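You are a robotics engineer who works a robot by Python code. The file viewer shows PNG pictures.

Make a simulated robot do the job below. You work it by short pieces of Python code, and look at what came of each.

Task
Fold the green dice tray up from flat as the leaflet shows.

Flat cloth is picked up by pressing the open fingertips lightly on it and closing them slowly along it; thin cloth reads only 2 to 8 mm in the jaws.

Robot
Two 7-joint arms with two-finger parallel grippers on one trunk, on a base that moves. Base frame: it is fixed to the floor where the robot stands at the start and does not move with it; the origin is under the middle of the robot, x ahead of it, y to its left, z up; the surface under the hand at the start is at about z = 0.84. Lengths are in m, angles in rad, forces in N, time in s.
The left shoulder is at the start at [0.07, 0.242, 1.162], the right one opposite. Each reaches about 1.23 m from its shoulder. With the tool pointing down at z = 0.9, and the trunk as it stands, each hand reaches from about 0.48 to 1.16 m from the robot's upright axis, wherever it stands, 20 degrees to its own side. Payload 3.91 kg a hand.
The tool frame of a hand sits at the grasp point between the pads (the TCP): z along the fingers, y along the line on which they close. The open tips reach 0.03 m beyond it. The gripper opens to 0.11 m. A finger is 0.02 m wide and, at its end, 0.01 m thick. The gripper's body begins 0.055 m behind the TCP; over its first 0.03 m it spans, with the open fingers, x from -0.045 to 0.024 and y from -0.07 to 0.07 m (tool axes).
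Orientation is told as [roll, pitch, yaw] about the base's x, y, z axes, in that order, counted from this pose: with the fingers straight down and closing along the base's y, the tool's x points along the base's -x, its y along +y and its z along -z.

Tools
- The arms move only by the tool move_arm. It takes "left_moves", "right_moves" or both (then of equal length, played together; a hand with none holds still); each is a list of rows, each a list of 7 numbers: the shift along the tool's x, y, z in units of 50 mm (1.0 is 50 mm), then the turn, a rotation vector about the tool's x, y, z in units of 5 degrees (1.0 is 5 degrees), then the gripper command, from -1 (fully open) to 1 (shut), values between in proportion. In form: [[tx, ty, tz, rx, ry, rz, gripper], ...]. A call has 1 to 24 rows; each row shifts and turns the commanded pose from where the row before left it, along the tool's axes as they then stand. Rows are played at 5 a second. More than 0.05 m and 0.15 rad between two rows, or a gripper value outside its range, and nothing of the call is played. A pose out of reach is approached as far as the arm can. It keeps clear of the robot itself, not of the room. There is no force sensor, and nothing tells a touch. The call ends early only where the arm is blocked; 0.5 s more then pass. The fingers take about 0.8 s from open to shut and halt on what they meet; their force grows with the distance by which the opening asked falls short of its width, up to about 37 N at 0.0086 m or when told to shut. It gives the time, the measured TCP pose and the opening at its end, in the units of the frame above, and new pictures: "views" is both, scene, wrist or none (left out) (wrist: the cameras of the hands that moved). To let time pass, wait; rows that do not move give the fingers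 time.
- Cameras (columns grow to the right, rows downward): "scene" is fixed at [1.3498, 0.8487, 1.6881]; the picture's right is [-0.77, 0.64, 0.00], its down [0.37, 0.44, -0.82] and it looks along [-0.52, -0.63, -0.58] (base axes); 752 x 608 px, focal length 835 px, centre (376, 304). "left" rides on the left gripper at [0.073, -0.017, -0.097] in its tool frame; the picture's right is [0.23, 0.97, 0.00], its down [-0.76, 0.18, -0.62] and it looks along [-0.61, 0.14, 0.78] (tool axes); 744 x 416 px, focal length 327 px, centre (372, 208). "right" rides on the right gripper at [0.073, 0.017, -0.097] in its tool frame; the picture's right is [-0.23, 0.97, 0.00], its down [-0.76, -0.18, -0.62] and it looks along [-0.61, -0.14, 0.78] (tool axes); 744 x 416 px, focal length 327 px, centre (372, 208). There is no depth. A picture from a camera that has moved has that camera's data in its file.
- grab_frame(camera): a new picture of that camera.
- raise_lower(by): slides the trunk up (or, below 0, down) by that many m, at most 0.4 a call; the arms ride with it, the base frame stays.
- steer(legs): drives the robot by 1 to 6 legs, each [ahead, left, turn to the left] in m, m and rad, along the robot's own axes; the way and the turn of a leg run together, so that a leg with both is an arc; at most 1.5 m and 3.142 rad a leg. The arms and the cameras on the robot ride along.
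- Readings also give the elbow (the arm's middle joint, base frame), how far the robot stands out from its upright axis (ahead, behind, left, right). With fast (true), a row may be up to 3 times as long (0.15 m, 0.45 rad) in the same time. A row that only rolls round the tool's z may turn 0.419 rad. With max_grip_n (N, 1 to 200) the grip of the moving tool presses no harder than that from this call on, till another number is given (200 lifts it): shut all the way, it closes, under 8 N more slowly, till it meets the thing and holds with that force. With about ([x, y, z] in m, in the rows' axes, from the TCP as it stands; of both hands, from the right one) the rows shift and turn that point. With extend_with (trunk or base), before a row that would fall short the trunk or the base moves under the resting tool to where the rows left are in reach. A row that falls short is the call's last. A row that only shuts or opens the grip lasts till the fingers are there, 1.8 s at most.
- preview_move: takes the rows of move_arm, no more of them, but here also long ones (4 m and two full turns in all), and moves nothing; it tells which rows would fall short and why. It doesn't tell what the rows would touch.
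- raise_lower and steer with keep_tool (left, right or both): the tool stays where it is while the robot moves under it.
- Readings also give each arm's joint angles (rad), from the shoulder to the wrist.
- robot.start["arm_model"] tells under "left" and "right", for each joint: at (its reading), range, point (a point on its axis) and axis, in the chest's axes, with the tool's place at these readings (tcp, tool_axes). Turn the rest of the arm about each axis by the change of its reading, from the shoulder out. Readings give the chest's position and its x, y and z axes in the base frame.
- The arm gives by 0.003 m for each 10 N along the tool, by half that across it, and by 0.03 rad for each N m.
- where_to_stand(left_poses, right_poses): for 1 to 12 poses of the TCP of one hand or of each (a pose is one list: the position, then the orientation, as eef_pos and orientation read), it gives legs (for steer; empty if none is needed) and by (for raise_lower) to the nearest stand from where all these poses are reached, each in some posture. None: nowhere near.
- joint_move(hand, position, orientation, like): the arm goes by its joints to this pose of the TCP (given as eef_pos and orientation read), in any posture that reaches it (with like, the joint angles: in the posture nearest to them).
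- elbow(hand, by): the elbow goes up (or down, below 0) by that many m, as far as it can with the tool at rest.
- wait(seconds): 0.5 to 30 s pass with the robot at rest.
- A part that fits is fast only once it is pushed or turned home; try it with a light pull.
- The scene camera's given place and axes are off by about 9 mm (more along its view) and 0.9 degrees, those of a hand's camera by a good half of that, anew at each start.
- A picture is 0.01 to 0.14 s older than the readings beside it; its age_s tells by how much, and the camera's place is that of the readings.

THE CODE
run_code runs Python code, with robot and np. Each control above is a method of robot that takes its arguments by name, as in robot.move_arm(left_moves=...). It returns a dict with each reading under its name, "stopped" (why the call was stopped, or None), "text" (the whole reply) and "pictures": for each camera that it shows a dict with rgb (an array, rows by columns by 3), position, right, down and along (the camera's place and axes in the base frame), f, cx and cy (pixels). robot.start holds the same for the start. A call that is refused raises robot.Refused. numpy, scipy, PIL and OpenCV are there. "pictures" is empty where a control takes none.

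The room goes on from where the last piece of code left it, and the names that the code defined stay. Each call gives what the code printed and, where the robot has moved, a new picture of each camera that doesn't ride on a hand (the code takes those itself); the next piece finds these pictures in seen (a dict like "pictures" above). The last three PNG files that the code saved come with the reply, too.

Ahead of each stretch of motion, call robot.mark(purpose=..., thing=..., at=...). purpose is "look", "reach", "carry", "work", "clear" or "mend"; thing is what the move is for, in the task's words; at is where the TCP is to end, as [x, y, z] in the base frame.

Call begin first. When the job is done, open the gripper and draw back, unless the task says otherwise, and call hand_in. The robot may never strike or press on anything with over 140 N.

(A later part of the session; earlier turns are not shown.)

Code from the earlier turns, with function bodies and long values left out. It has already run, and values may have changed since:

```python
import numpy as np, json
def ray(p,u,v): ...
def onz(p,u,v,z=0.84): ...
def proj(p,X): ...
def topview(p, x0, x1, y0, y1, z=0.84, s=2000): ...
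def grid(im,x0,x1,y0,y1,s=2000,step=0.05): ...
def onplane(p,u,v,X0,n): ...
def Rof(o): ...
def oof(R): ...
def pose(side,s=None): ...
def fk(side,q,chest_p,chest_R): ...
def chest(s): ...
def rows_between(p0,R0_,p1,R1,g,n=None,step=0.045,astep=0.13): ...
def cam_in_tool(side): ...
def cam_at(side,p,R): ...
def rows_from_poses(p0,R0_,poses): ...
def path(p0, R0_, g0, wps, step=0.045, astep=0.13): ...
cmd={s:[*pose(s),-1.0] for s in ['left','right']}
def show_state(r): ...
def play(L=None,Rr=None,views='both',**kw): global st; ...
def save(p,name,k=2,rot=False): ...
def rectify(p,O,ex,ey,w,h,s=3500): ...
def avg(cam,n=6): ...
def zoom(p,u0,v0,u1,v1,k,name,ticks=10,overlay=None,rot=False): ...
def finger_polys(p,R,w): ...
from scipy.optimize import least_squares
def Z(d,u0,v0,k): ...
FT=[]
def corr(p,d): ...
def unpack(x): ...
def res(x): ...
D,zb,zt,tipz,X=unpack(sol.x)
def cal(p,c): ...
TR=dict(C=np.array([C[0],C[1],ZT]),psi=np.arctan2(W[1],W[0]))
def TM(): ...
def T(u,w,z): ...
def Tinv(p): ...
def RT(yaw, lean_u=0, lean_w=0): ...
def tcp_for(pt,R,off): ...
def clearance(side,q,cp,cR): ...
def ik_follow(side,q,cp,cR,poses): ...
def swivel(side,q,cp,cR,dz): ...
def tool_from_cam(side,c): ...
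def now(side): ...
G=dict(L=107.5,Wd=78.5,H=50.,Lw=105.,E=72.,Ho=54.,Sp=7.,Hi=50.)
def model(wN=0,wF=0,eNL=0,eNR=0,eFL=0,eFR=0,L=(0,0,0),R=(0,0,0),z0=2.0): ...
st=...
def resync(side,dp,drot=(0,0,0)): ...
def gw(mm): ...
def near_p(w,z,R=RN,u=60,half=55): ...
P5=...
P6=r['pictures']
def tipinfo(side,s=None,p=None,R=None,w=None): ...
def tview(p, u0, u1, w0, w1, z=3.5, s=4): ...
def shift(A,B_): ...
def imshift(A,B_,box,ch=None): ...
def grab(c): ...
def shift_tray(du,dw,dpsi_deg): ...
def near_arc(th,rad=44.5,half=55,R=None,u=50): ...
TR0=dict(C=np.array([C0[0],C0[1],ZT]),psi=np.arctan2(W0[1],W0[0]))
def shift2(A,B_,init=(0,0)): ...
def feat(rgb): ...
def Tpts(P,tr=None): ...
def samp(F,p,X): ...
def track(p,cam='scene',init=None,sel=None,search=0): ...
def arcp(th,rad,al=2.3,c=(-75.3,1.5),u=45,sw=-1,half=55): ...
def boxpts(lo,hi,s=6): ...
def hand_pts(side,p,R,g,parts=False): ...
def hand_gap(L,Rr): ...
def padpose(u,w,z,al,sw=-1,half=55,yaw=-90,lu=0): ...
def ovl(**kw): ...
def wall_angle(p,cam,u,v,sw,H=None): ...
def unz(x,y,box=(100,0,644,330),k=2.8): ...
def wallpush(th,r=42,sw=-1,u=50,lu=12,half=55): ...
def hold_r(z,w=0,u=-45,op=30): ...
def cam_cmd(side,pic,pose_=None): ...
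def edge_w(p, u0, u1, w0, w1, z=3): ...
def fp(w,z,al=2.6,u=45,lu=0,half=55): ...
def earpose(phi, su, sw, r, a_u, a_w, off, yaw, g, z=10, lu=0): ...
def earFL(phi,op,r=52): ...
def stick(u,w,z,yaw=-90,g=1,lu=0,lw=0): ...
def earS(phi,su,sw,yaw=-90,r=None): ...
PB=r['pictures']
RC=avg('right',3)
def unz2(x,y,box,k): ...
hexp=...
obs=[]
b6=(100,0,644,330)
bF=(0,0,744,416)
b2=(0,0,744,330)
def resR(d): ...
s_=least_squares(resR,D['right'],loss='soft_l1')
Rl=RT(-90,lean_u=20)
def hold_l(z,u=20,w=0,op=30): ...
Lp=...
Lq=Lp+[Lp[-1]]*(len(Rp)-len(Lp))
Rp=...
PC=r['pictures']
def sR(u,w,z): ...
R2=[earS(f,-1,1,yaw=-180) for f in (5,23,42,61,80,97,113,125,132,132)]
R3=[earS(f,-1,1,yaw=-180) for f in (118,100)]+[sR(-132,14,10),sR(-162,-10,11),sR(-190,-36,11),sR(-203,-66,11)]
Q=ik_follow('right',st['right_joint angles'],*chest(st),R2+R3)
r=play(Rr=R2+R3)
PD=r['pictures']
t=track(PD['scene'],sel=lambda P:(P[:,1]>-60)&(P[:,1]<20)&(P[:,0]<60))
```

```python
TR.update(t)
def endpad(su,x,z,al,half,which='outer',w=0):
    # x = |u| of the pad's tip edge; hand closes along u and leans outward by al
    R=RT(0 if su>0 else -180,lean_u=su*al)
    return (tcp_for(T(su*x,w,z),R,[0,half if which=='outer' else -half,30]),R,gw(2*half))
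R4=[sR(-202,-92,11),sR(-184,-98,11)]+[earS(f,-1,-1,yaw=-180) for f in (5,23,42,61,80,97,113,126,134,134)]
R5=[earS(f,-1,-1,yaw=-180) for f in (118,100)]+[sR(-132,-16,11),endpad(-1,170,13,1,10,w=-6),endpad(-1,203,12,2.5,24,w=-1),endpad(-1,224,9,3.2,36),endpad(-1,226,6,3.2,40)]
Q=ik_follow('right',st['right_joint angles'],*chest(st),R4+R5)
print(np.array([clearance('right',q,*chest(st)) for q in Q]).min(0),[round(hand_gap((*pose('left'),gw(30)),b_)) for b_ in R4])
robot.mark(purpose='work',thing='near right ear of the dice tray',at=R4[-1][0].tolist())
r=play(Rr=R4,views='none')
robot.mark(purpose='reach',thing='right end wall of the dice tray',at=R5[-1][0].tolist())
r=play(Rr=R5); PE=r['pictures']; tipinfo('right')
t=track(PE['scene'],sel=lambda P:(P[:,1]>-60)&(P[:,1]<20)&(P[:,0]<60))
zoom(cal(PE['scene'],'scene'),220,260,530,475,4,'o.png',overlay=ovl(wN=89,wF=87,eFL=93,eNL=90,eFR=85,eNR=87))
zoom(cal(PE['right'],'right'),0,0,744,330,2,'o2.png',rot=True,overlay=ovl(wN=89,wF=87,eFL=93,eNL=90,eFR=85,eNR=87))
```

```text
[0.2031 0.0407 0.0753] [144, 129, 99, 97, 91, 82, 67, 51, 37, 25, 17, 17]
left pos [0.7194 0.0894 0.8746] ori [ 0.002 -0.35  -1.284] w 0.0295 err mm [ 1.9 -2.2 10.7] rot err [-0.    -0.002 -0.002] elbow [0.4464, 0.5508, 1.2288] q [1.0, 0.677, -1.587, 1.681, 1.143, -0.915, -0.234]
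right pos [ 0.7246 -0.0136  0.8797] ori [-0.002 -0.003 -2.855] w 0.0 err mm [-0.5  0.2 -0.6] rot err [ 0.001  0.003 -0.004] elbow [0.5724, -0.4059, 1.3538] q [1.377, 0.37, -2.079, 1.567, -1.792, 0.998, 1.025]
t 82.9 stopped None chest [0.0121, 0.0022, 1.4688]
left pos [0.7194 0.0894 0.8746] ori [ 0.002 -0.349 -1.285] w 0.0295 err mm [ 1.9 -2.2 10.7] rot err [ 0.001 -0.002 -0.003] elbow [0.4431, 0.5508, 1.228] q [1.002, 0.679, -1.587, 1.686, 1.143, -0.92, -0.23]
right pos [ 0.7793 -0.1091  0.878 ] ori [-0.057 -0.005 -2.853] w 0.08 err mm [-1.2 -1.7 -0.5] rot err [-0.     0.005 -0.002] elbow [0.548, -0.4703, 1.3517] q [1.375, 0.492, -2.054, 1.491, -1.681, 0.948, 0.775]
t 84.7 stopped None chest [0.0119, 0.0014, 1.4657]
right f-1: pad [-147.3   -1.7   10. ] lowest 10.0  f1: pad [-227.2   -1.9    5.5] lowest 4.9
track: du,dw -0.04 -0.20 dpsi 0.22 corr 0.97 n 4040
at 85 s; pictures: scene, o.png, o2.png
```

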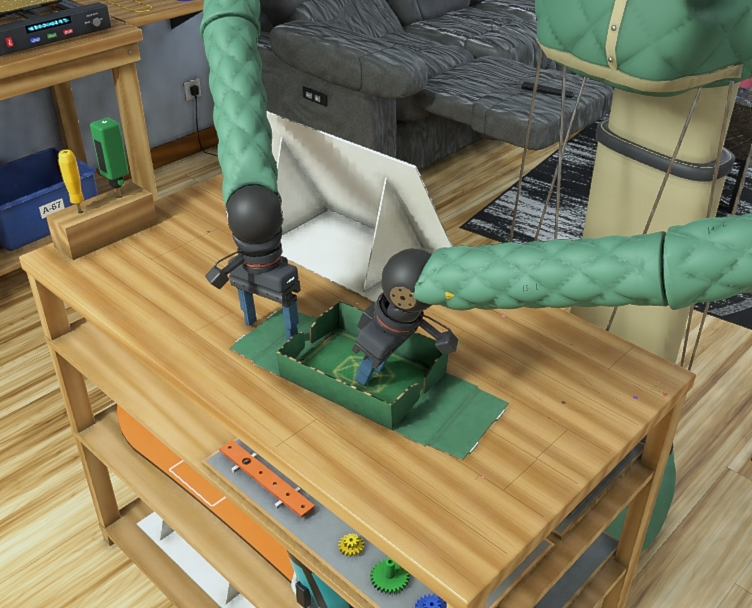

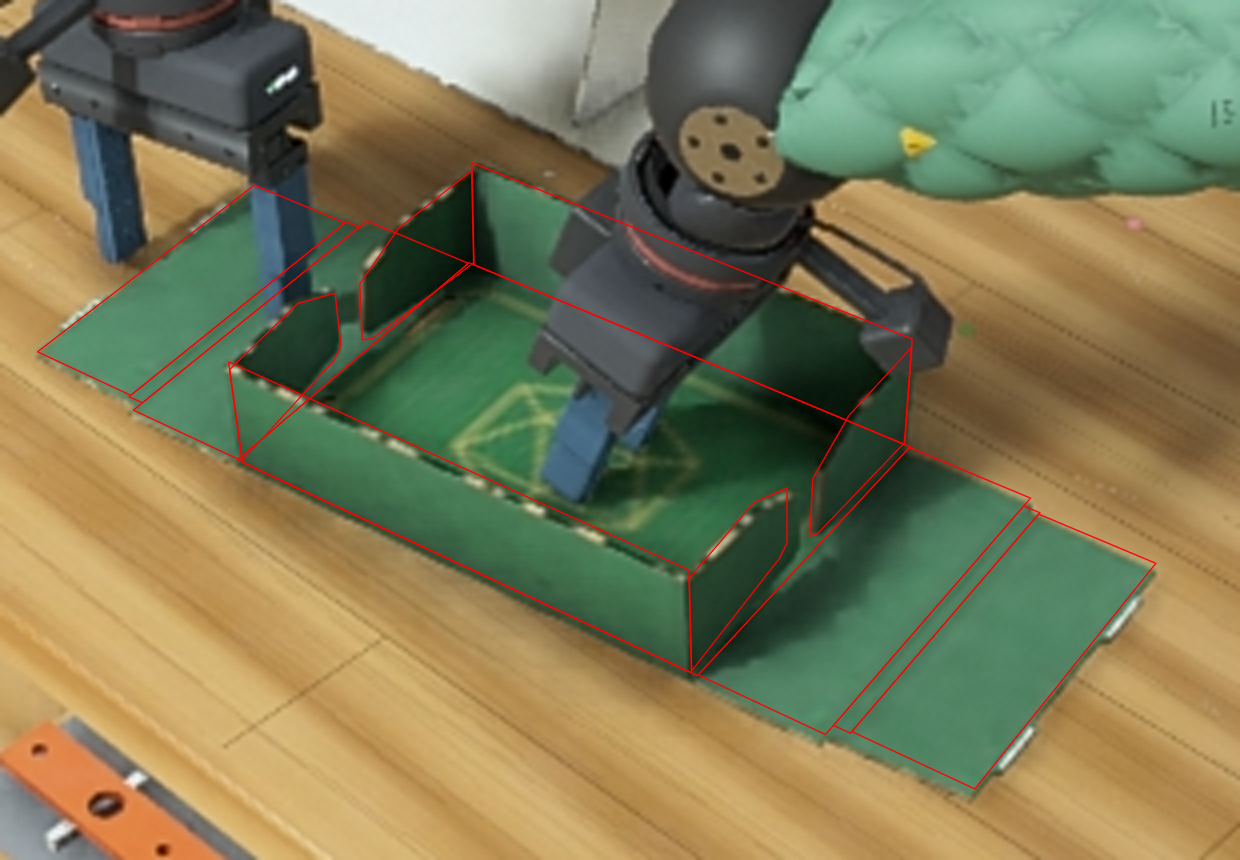

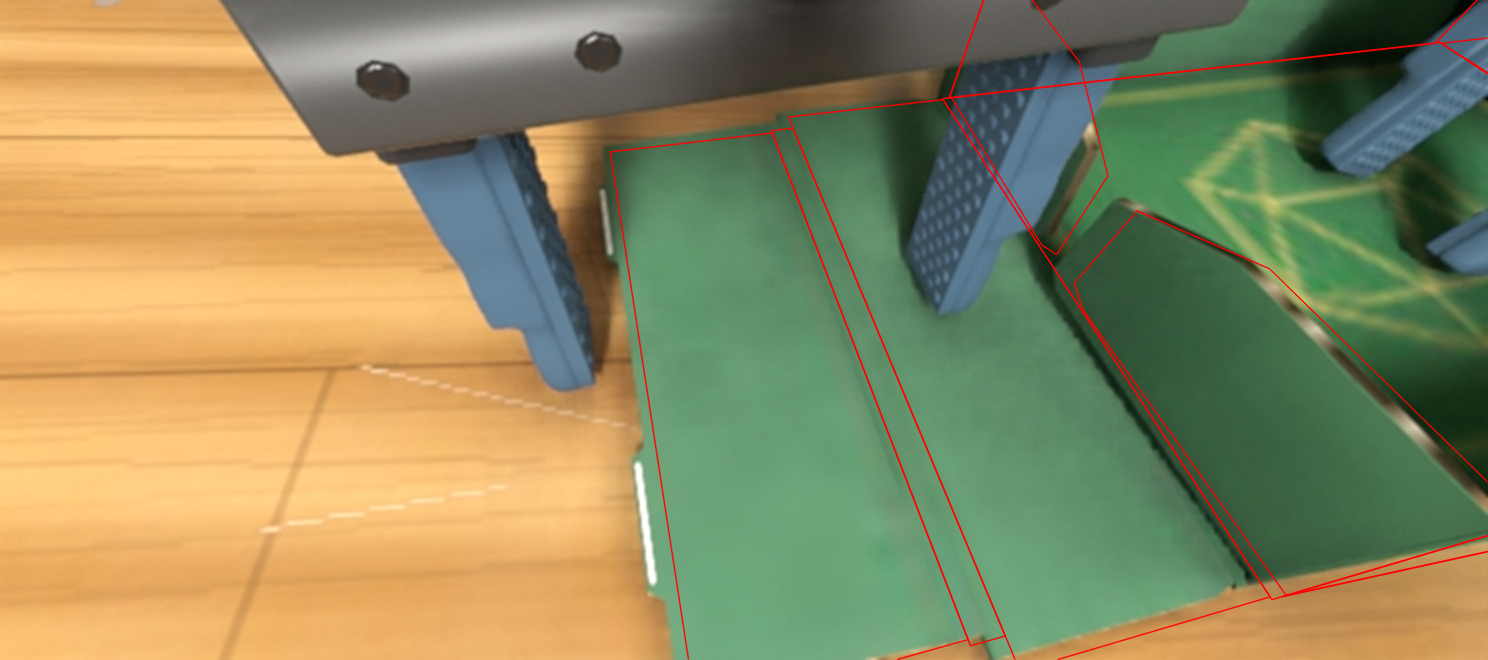

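```python
print(TR, G)
print(st['text'])
s=grab('scene'); zoom(s,220,260,530,475,4,'s.png')
r=grab('right'); l=grab('left')
from PIL import Image
Image.fromarray(np.ascontiguousarray(r['rgb'][::-1,::-1])).resize((1488,832)).save('r.png')
Image.fromarray(np.ascontiguousarray(l['rgb'][::-1,::-1])).resize((1488,832)).save('l.png')
```

```text
{'C': array([0.7266, 0.0724, 0.8403]), 'psi': np.float64(0.29106933047992567)} {'L': 107.5, 'Wd': 77.0, 'H': 52.5, 'Lw': 105.0, 'E': 72.0, 'Ho': 54.0, 'Sp': 7.0, 'Hi': 50.0}
time_s: 84.7
left_eef_pos: [0.7194, 0.0894, 0.8746]
left_orientation: [0.002, -0.349, -1.285]
left_gripper_width: 0.0295
left_joint angles: [1.002, 0.679, -1.587, 1.686, 1.143, -0.92, -0.23]
left_elbow: [0.4431, 0.5508, 1.228]
right_eef_pos: [0.7793, -0.1091, 0.878]
right_orientation: [-0.057, -0.005, -2.853]
right_gripper_width: 0.08
right_joint angles: [1.375, 0.492, -2.054, 1.491, -1.681, 0.948, 0.775]
right_elbow: [0.548, -0.4703, 1.3517]
right joints allow a turn about the tool's z of: [2.269, -3.665]
trunk travel left (down, up): [-0.913, 0.027]
robot x, y, heading: [-0.0014, 0.0003, -0.003]
stands out: [0.883, 0.27, 0.637, 0.567]
chest position: [0.0119, 0.0014, 1.4657]
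chest axes: [[1.0, -0.0001, -0.0087], [0.0001, 1.0, -0.0008], [0.0087, 0.0008, 1.0]]
at 85 s; pictures: s.png, r.png, l.png
```

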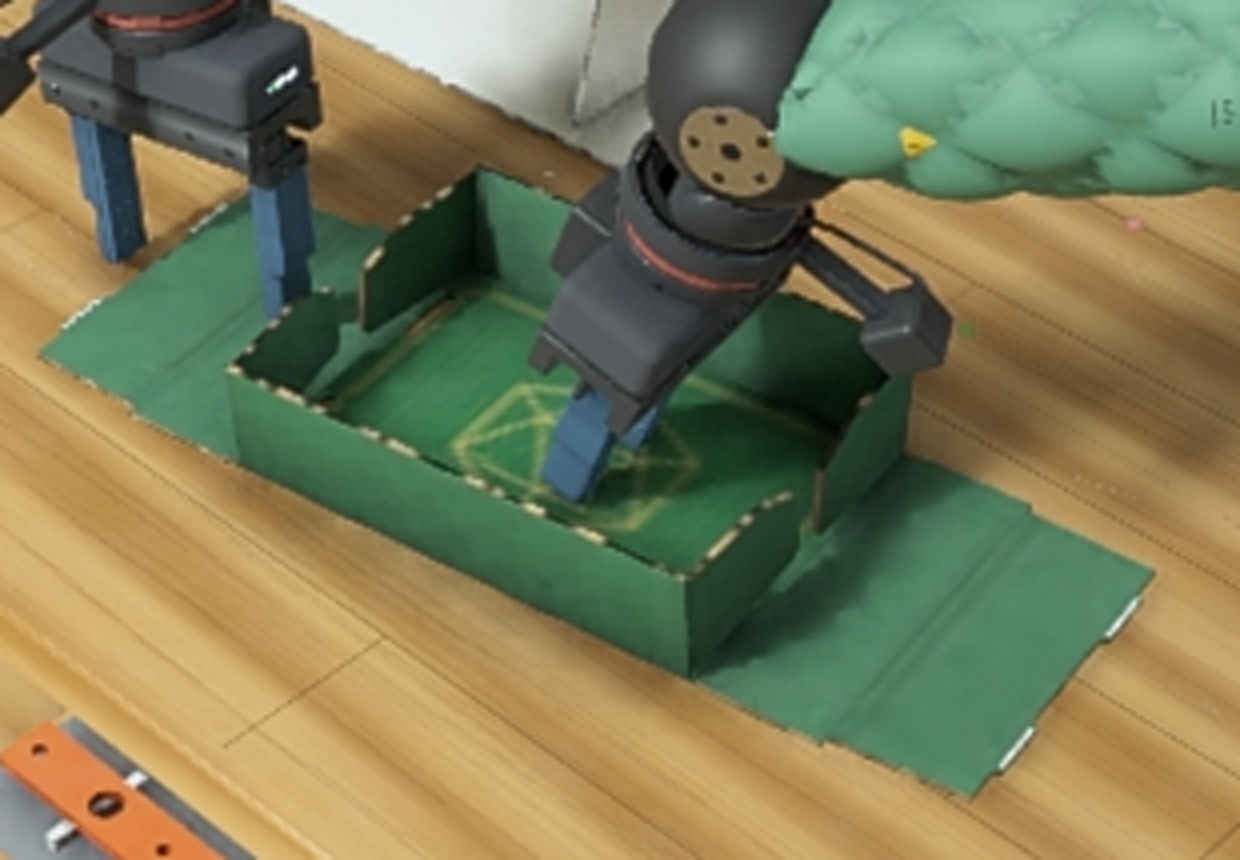

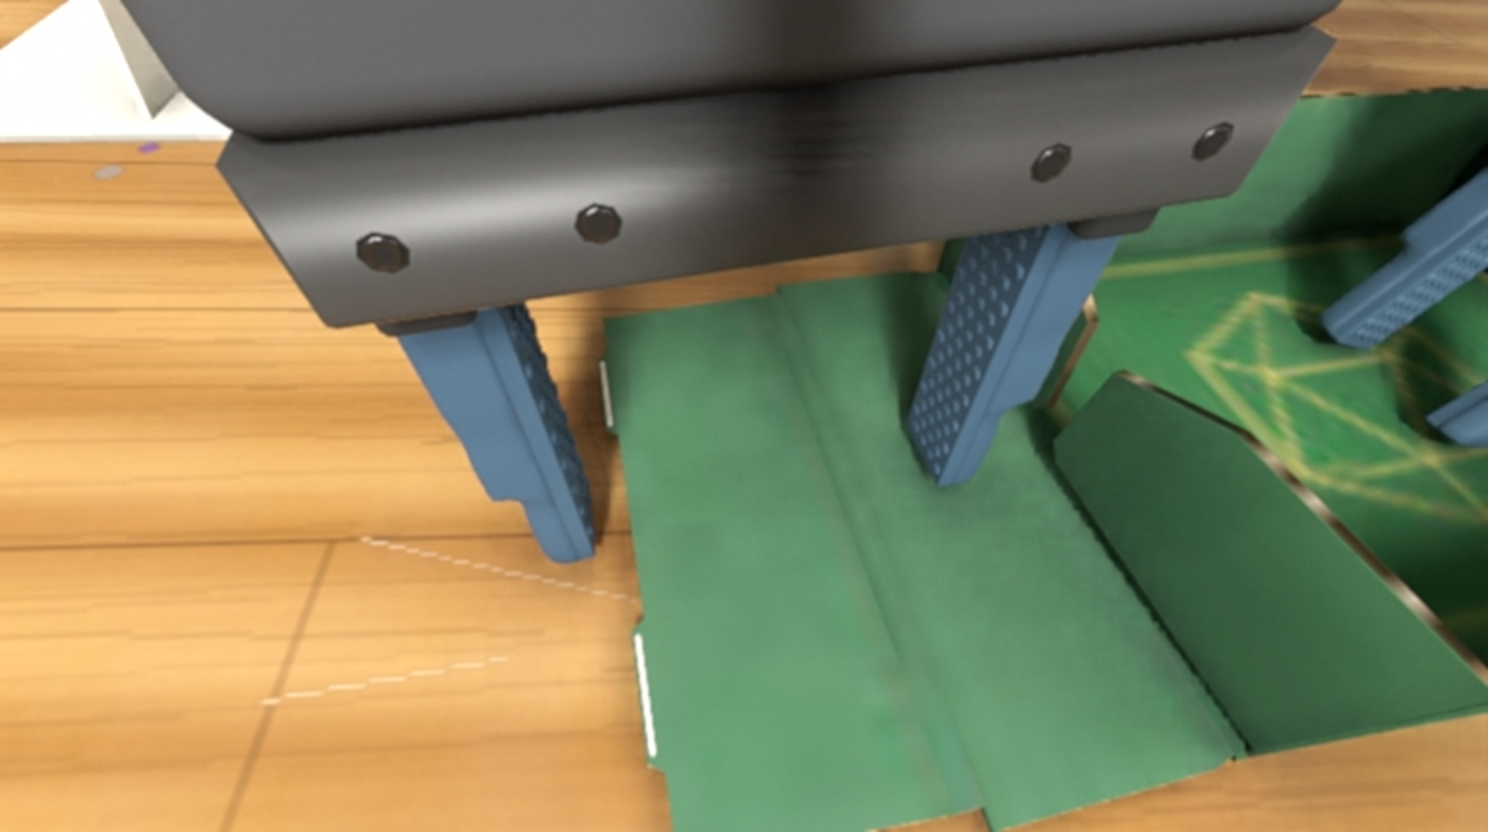

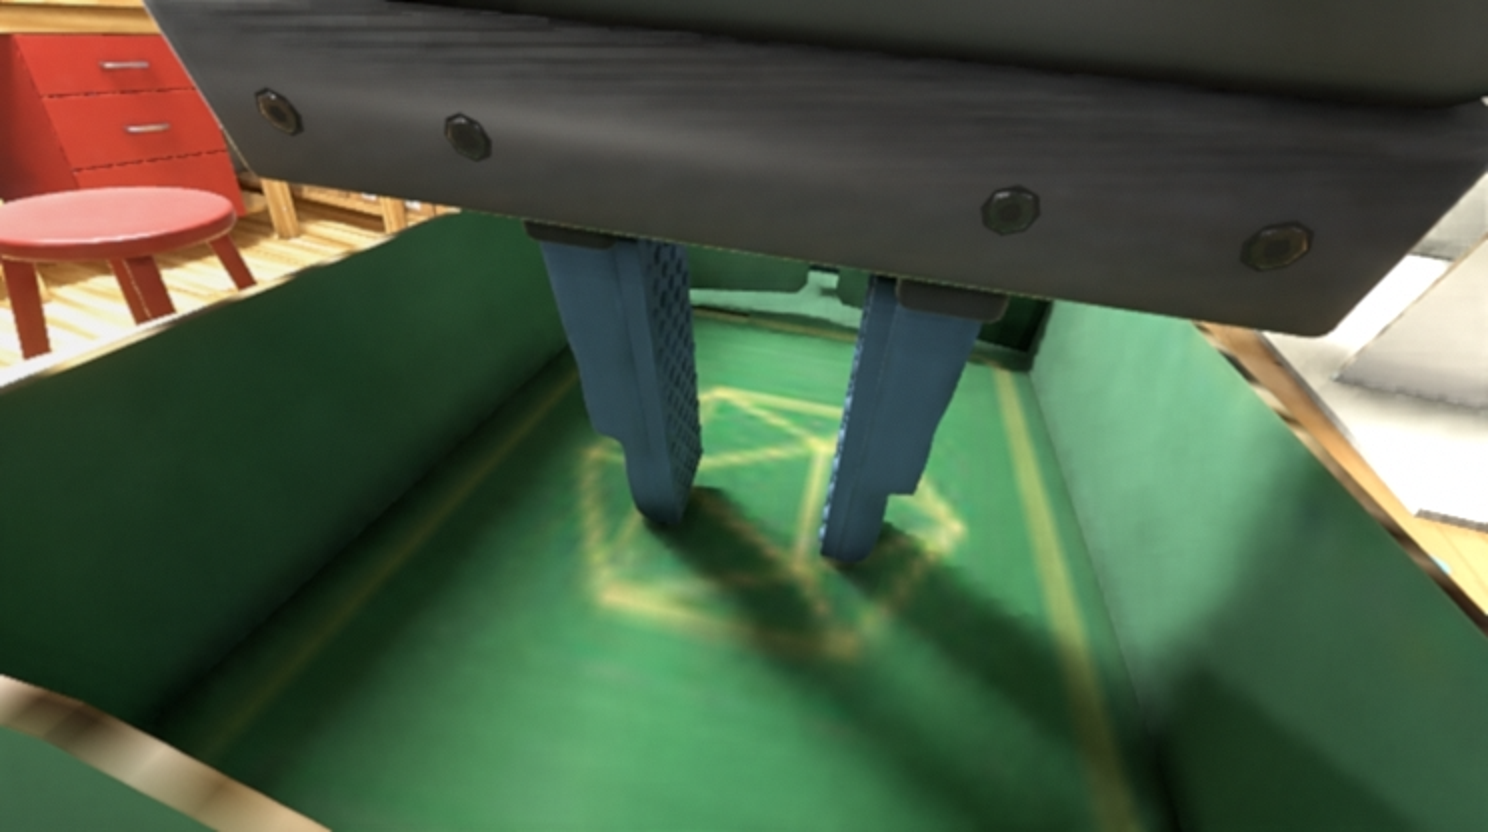

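```python
P1=endpad(-1,221.5,-0.8,3.2,40)
robot.mark(purpose='reach',thing='right end flap of the dice tray',at=list(map(float,P1[0])))
r=play(Rr=path(*cmd['right'],[endpad(-1,223,1.5,3.2,40)+(1,),P1+(1,)]))
tipinfo('right')
pr=avg('right',4)
zoom(pr,384,96,504,216,8,'r.png',rot=True)
Image.fromarray(np.ascontiguousarray(pr['rgb'][::-1,::-1])).resize((1488,832)).save('r2.png')
```

```text
left pos [0.7194 0.0893 0.8746] ori [ 0.004 -0.349 -1.285] w 0.0295 err mm [ 1.9 -2.3 10.7] rot err [ 0.001 -0.004 -0.003] elbow [0.4431, 0.5508, 1.228] q [1.002, 0.679, -1.587, 1.684, 1.143, -0.92, -0.23]
right pos [ 0.7779 -0.1056  0.8726] ori [-0.054 -0.005 -2.856] w 0.0804 err mm [-1.3 -2.5  0.9] rot err [-0.003  0.004 -0.005] elbow [0.5505, -0.4647, 1.3488] q [1.368, 0.485, -2.056, 1.485, -1.688, 0.944, 0.784]
t 85.3 stopped None chest [0.0117, 0.0011, 1.4658]
right f-1: pad [-143.5   -1.9    4.5] lowest 4.5  f1: pad [-223.8   -2.4    0.2] lowest -0.4
at 85 s; pictures: scene, r.png, r2.png
```

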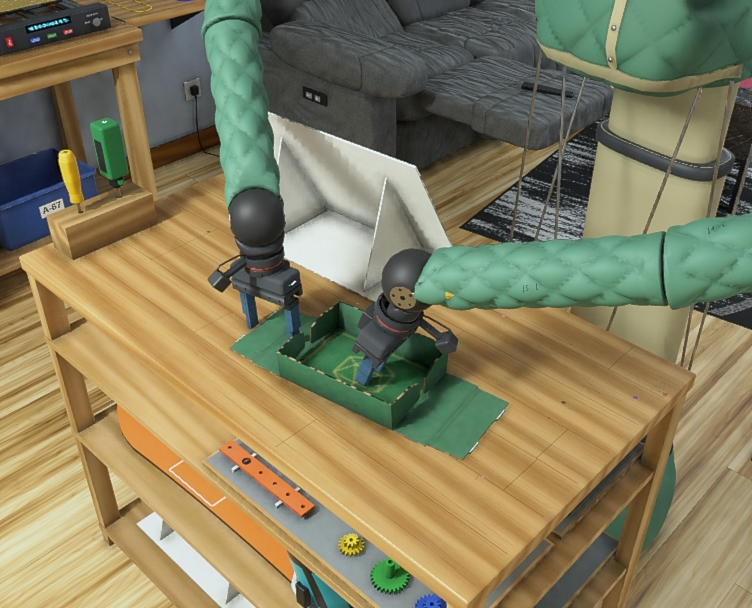

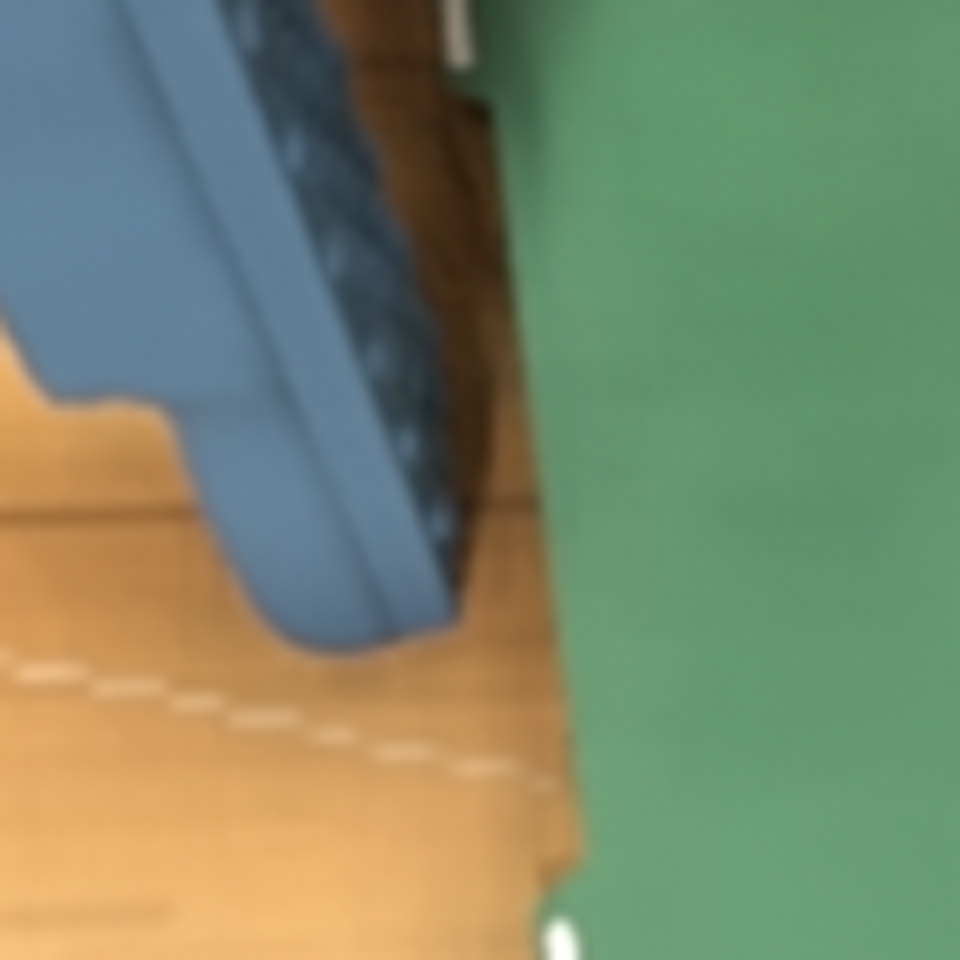

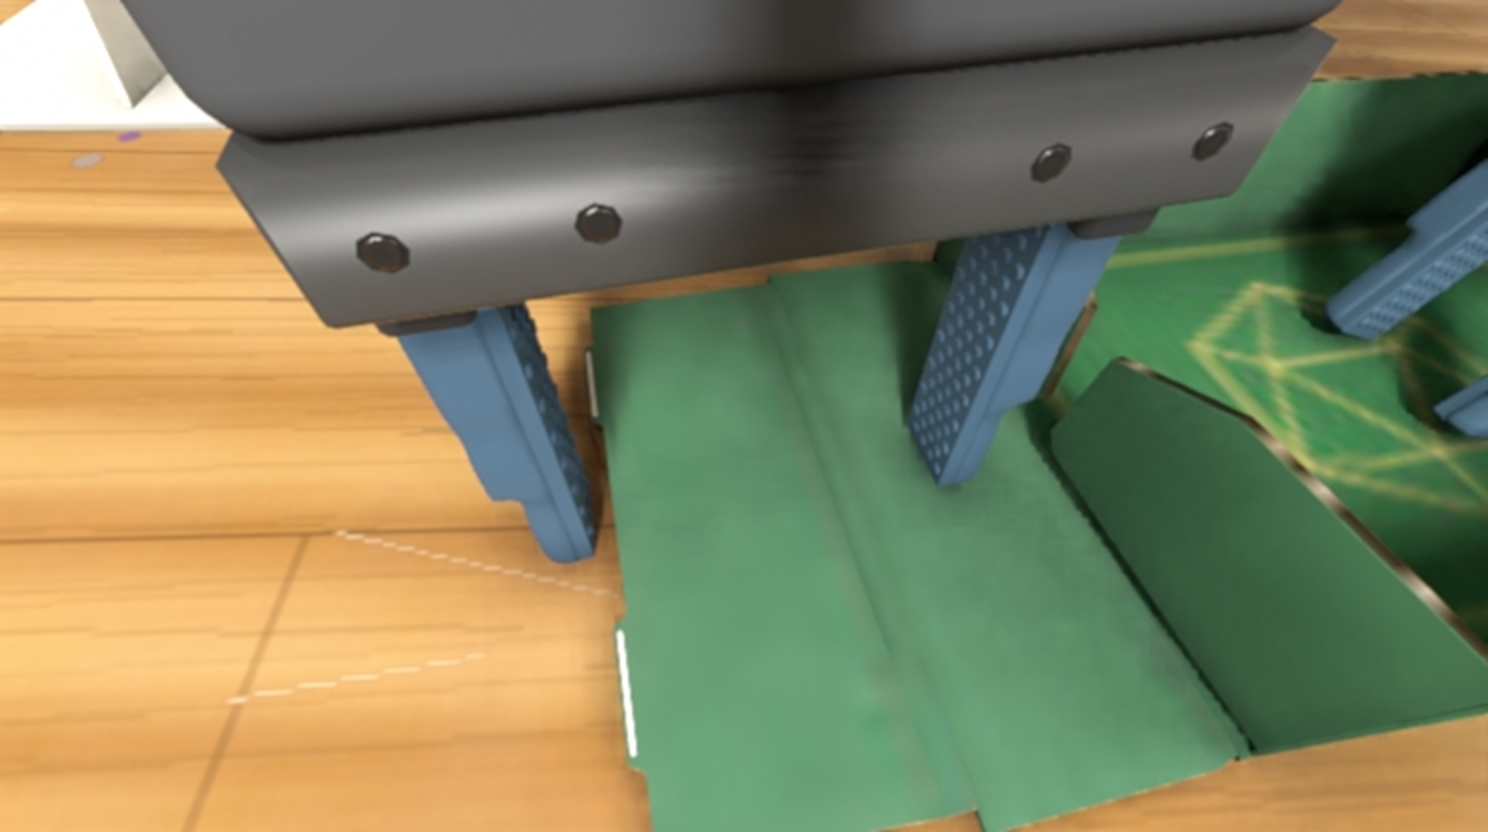

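```python
P2=endpad(-1,216.5,-0.6,3.2,40); P3=endpad(-1,216.3,8,3.2,40)
robot.mark(purpose='work',thing='right end flap of the dice tray',at=list(map(float,P3[0])))
r=play(Rr=path(*cmd['right'],[P2+(2,),P2+(1,),P3+(3,)]))
tipinfo('right')
pr=avg('right',4)
zoom(pr,384,96,504,216,8,'r.png',rot=True)
Image.fromarray(np.ascontiguousarray(pr['rgb'][::-1,::-1])).resize((1488,832)).save('r2.png')
zoom(avg('scene',3),220,260,340,380,8,'s.png')
```

```text
left pos [0.7194 0.0893 0.8746] ori [ 0.003 -0.346 -1.285] w 0.0295 err mm [ 1.9 -2.3 10.7] rot err [ 0.004 -0.002 -0.003] elbow [0.4439, 0.5532, 1.228] q [1.002, 0.679, -1.587, 1.682, 1.143, -0.918, -0.232]
right pos [ 0.7759 -0.1011  0.8796] ori [-0.053  0.002 -2.854] w 0.0805 err mm [-1.8 -3.  -0.9] rot err [-0.002 -0.003 -0.003] elbow [0.5539, -0.4644, 1.3592] q [1.382, 0.482, -2.065, 1.501, -1.696, 0.941, 0.803]
t 87.0 stopped None chest [0.0137, 0.0009, 1.4678]
right f-1: pad [-138.6   -2.4   11.5] lowest 11.5  f1: pad [-219.    -2.7    7.2] lowest 6.7
at 87 s; pictures: scene, r.png, r2.png, s.png
```

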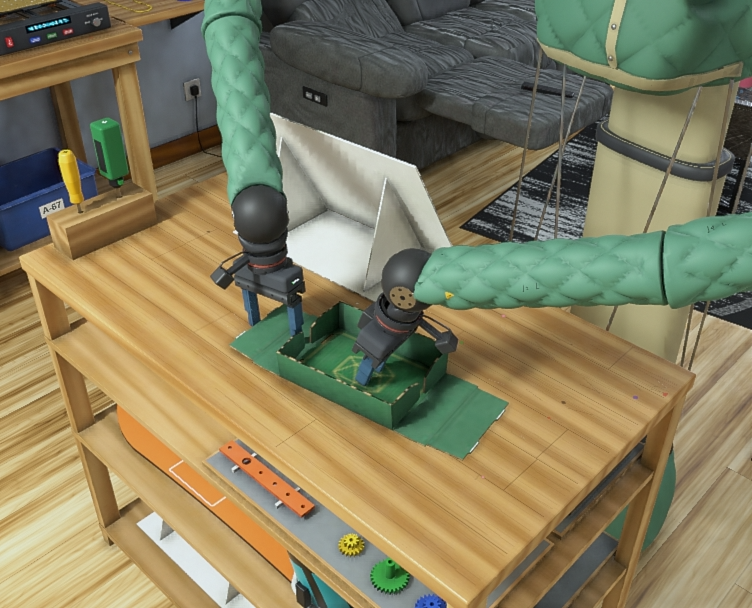

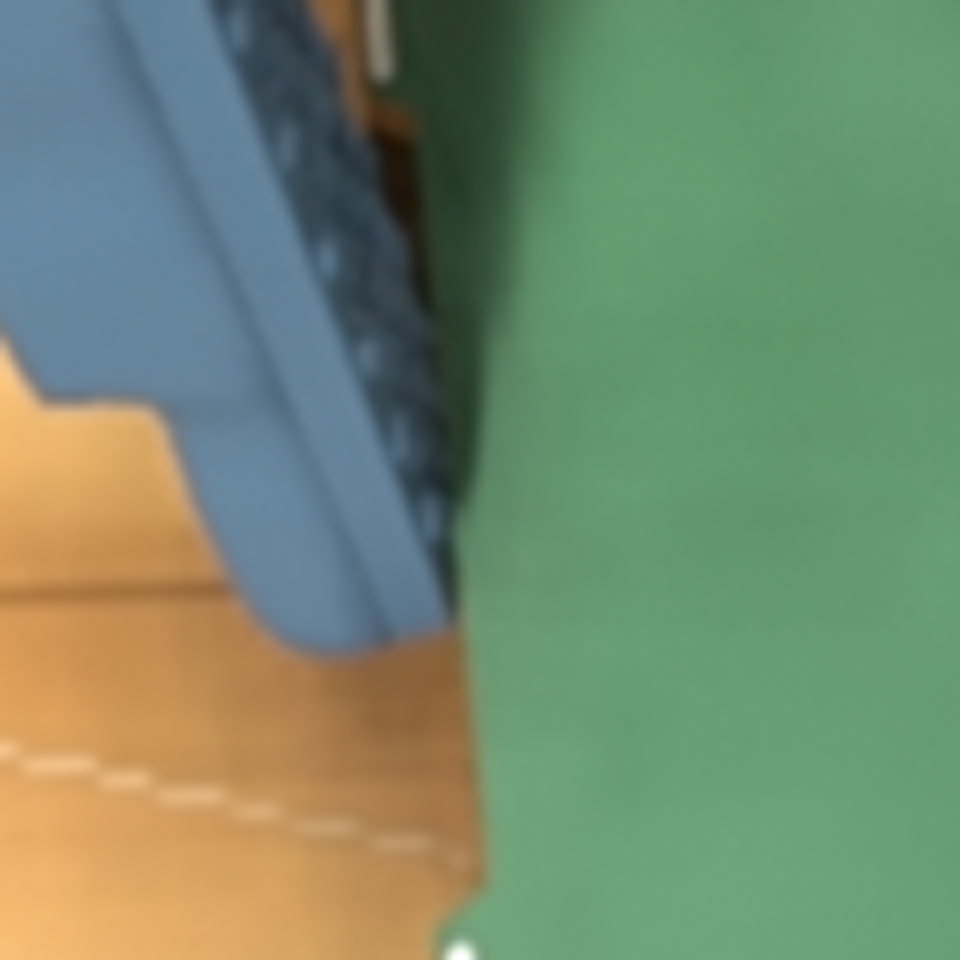

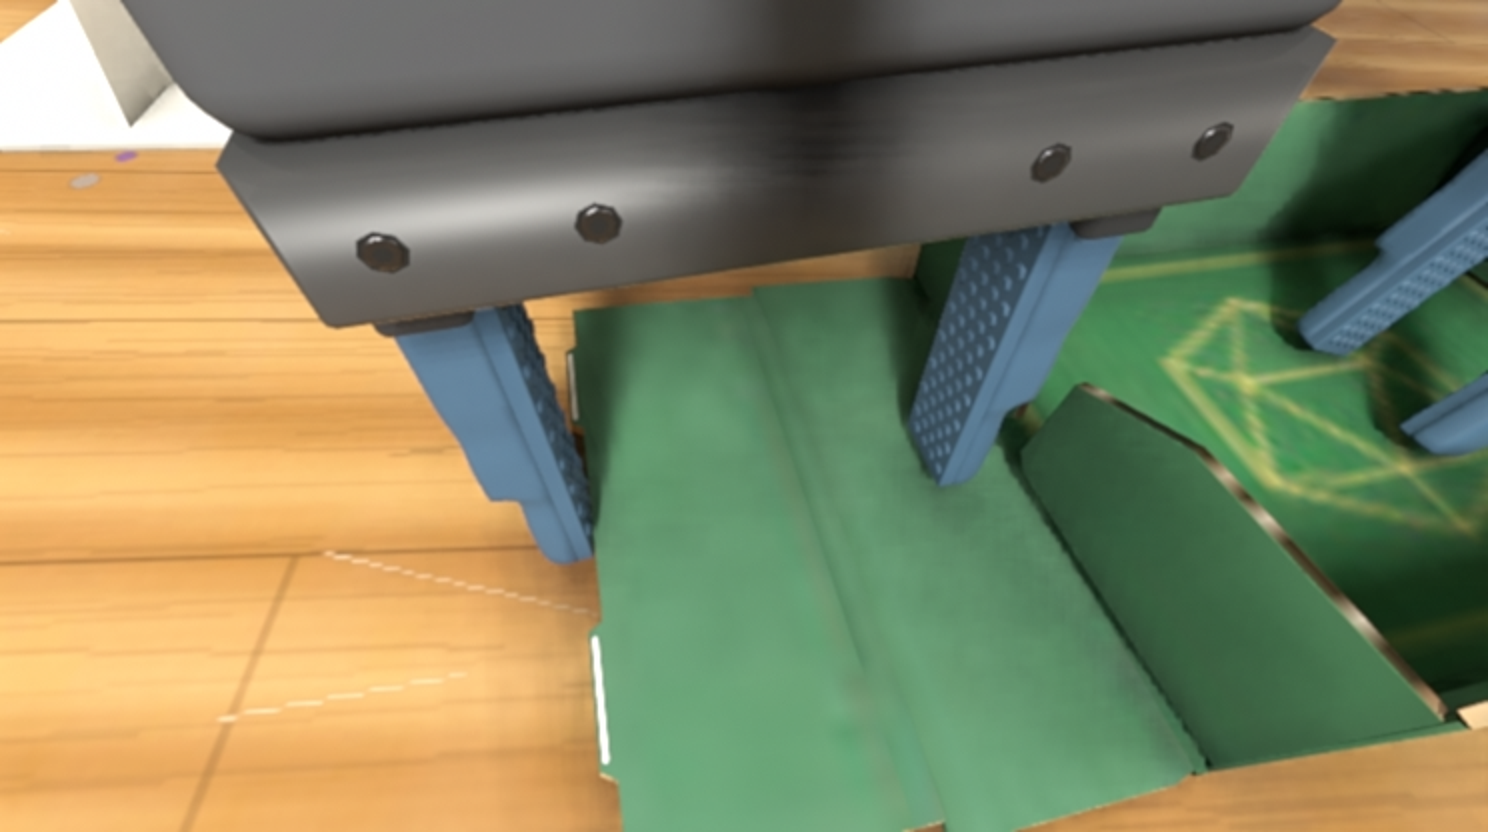

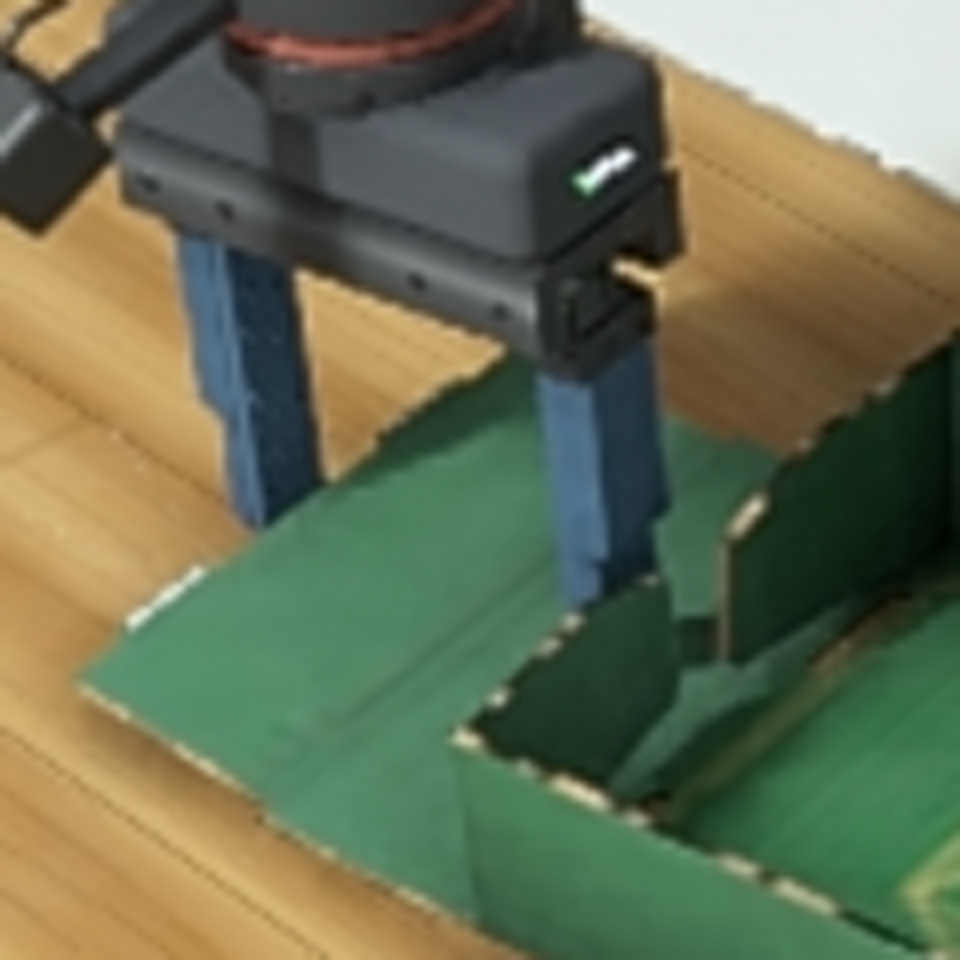

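```python
P4=endpad(-1,221.5,7.5,3.2,40); P5=endpad(-1,221.5,-2.0,3.2,40)
robot.mark(purpose='work',thing='right end flap of the dice tray',at=list(map(float,P5[0])))
r=play(Rr=path(*cmd['right'],[P4+(4,),P5+(2,)]))
tipinfo('right')
pr2=avg('right',4)
zoom(pr2,384,96,504,216,8,'r.png',rot=True)
Image.fromarray(np.ascontiguousarray(pr2['rgb'][::-1,::-1])).resize((1488,832)).save('r2.png')
zoom(avg('scene',3),220,260,340,380,8,'s.png')
```

```text
left pos [0.7194 0.0893 0.8746] ori [ 0.002 -0.349 -1.285] w 0.0295 err mm [ 1.9 -2.3 10.7] rot err [ 0.001 -0.002 -0.003] elbow [0.4439, 0.5532, 1.228] q [1.0, 0.677, -1.587, 1.682, 1.143, -0.916, -0.232]
right pos [ 0.7778 -0.104   0.8721] ori [-0.053  0.003 -2.856] w 0.0799 err mm [-1.4 -0.9  1.6] rot err [-0.002 -0.004 -0.005] elbow [0.5516, -0.4633, 1.3529] q [1.37, 0.482, -2.063, 1.485, -1.693, 0.934, 0.789]
t 88.3 stopped None chest [0.0134, 0.0013, 1.4679]
right f-1: pad [-142.2   -1.3    4. ] lowest 3.9  f1: pad [-222.    -1.7   -0.3] lowest -0.8
at 88 s; pictures: scene, r.png, r2.png, s.png
```

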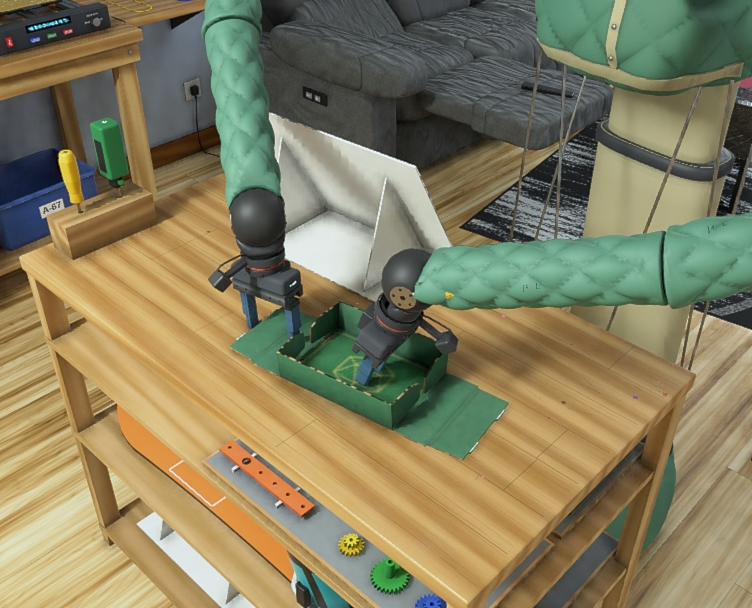

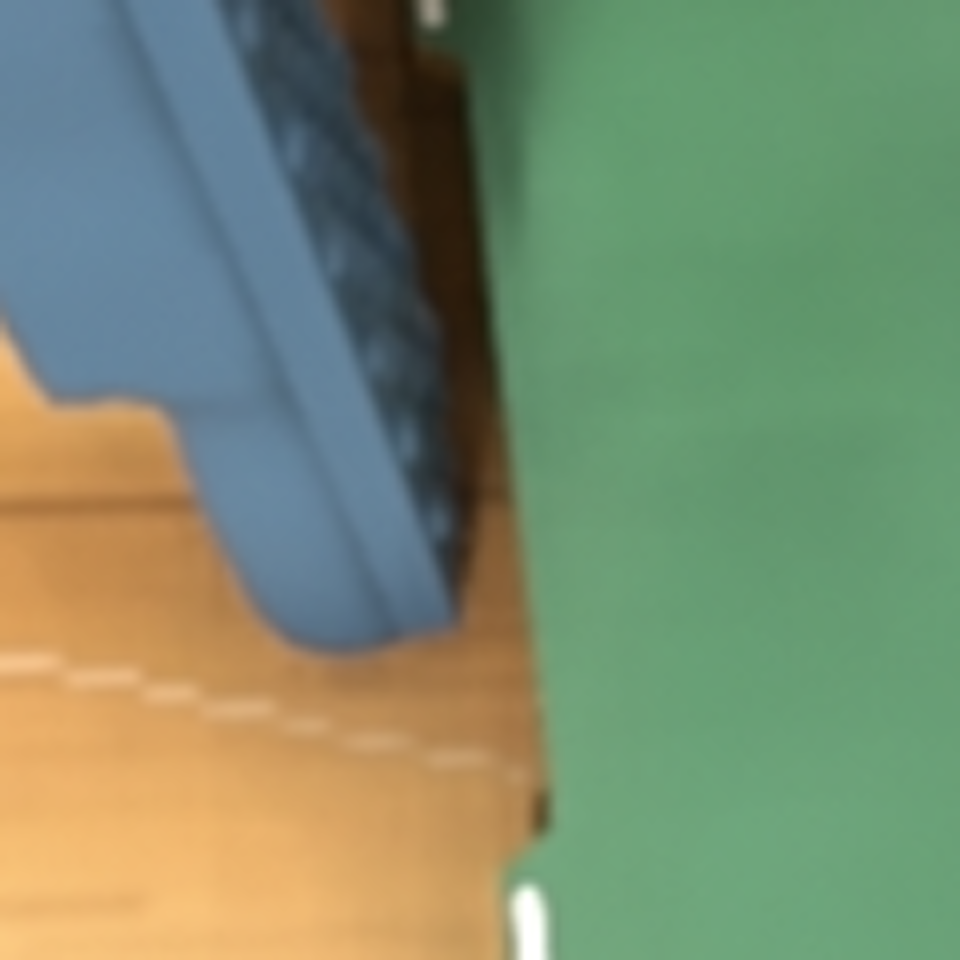

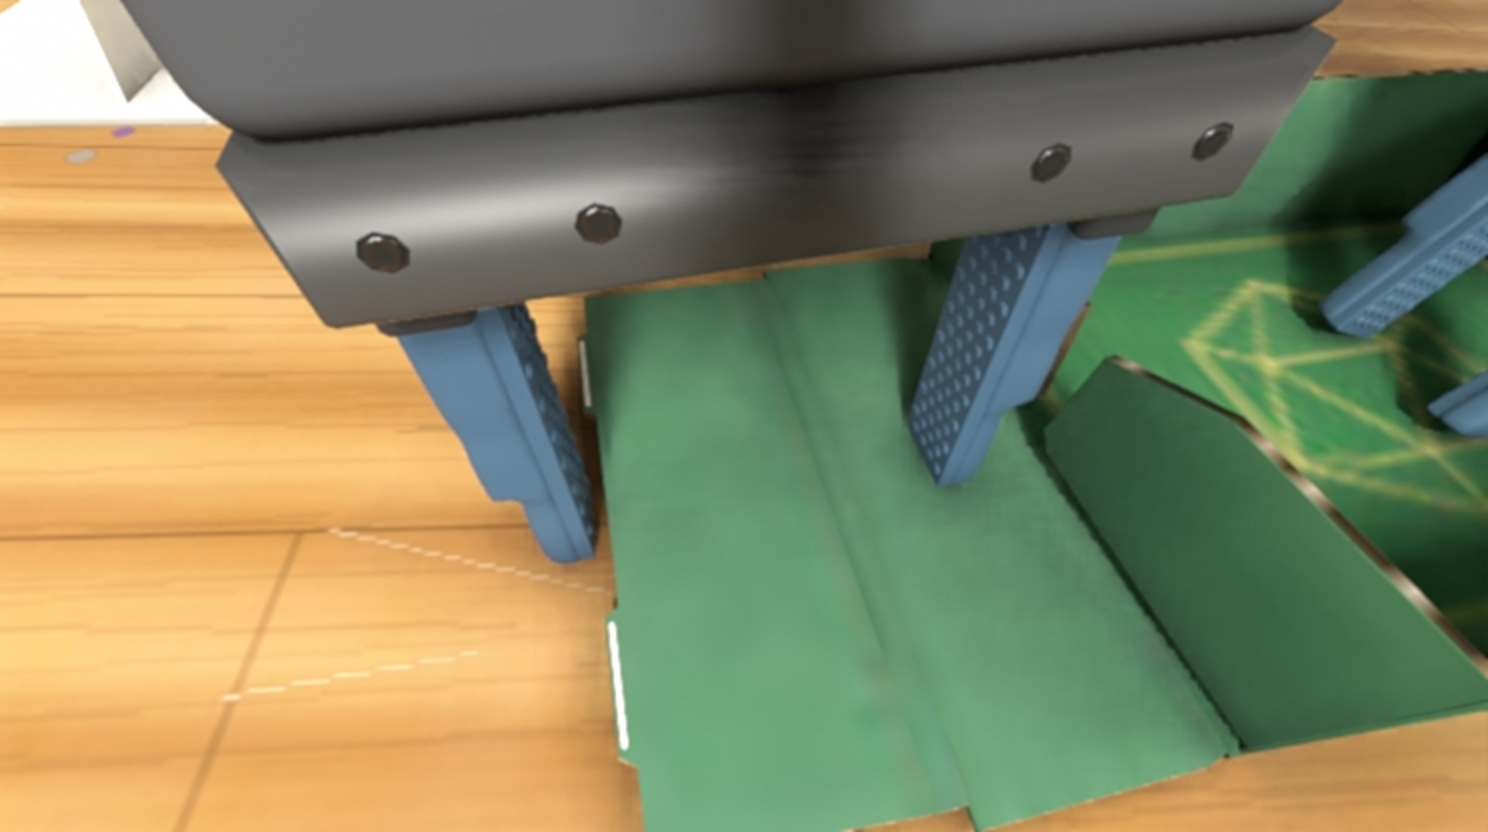

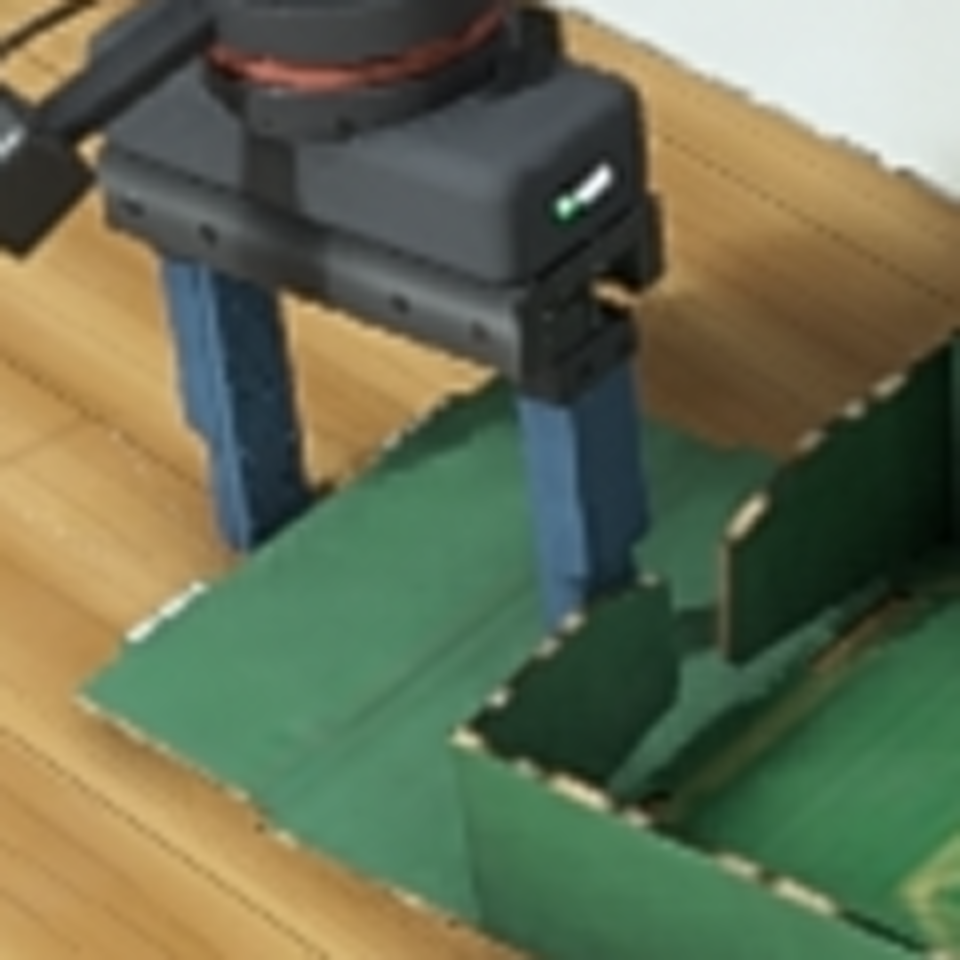

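```python
LIFT=[(215.8,-1.2,3.2,2),(215.8,-1.0,3.2,1),(215.4,5,3.5,2),(214.2,11,7,1),(212.7,17,13,1),(211,23,20,1),(208.8,29,26,1),(206.2,34,32,1)]
wps=[endpad(-1,x,z,al,40)+(n,) for x,z,al,n in LIFT]
ps=path(*cmd['right'],wps)
UP=[(199,40,35),(185,46,35),(165,50,35),(145,50,35),(127,48,35),(111,46,33)]
allp=ps+[endpad(-1,x,z,al,40) for x,z,al in UP]
res=ik_follow('right',np.array(st['right_joint angles']),*chest(st),allp)
print(res if not isinstance(res,list) else res[-1])
print([round(hand_gap(tuple(cmd['left']),p)) for p in allp])
pv=robot.preview_move(right_moves=rows_from_poses(cmd['right'][0],cmd['right'][1],allp)); print(pv['text'][:600])
```

```text
[[ 1.3548  0.4637 -2.0583  1.4487 -1.6717  0.9363  0.7603]
 [ 1.3551  0.4608 -2.0582  1.4501 -1.673   0.9371  0.7651]
 [ 1.3553  0.4609 -2.0582  1.4504 -1.6729  0.9373  0.7652]
 [ 1.3584  0.4636 -2.0564  1.4551 -1.6702  0.9388  0.7646]
 [ 1.3615  0.4663 -2.0547  1.4597 -1.6675  0.9404  0.7639]
 [ 1.3549  0.492  -2.0267  1.4667 -1.6195  0.9212  0.7118]
 [ 1.334   0.5313 -1.9771  1.4677 -1.5302  0.8924  0.6124]
 [ 1.3006  0.572  -1.9139  1.4604 -1.4161  0.8727  0.4868]
 [ 1.2663  0.6021 -1.8545  1.4503 -1.3141  0.8701  0.378 ]
 [ 1.226   0.6262 -1.7918  1.4343 -1.2112  0.8789  0.2698]
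 [ 1.2089  0.6333 -1.7613  1.4339 -1.1652  0.8845  0.2313]
 [ 1.218   0.6245 -1.767   1.4518 -1.1757  0.8754  0.2618]
 [ 1.2258  0.6079 -1.7751  1.4693 -1.1906  0.8608  0.3001]
 [ 1.2289  0.5876 -1.7833  1.4795 -1.2054  0.8446  0.3337]
 [ 1.2293  0.5674 -1.7908  1.4845 -1.2188  0.8296  0.3616]
 [ 1.2477  0.5396 -1.821   1.4944 -1.2632  0.8146  0.4262]]
[121, 118, 118, 118, 118, 124, 126, 128, 127, 128, 123, 109, 89, 70, 52, 33]
every row is in reach
at 88 s; pictures: scene
```

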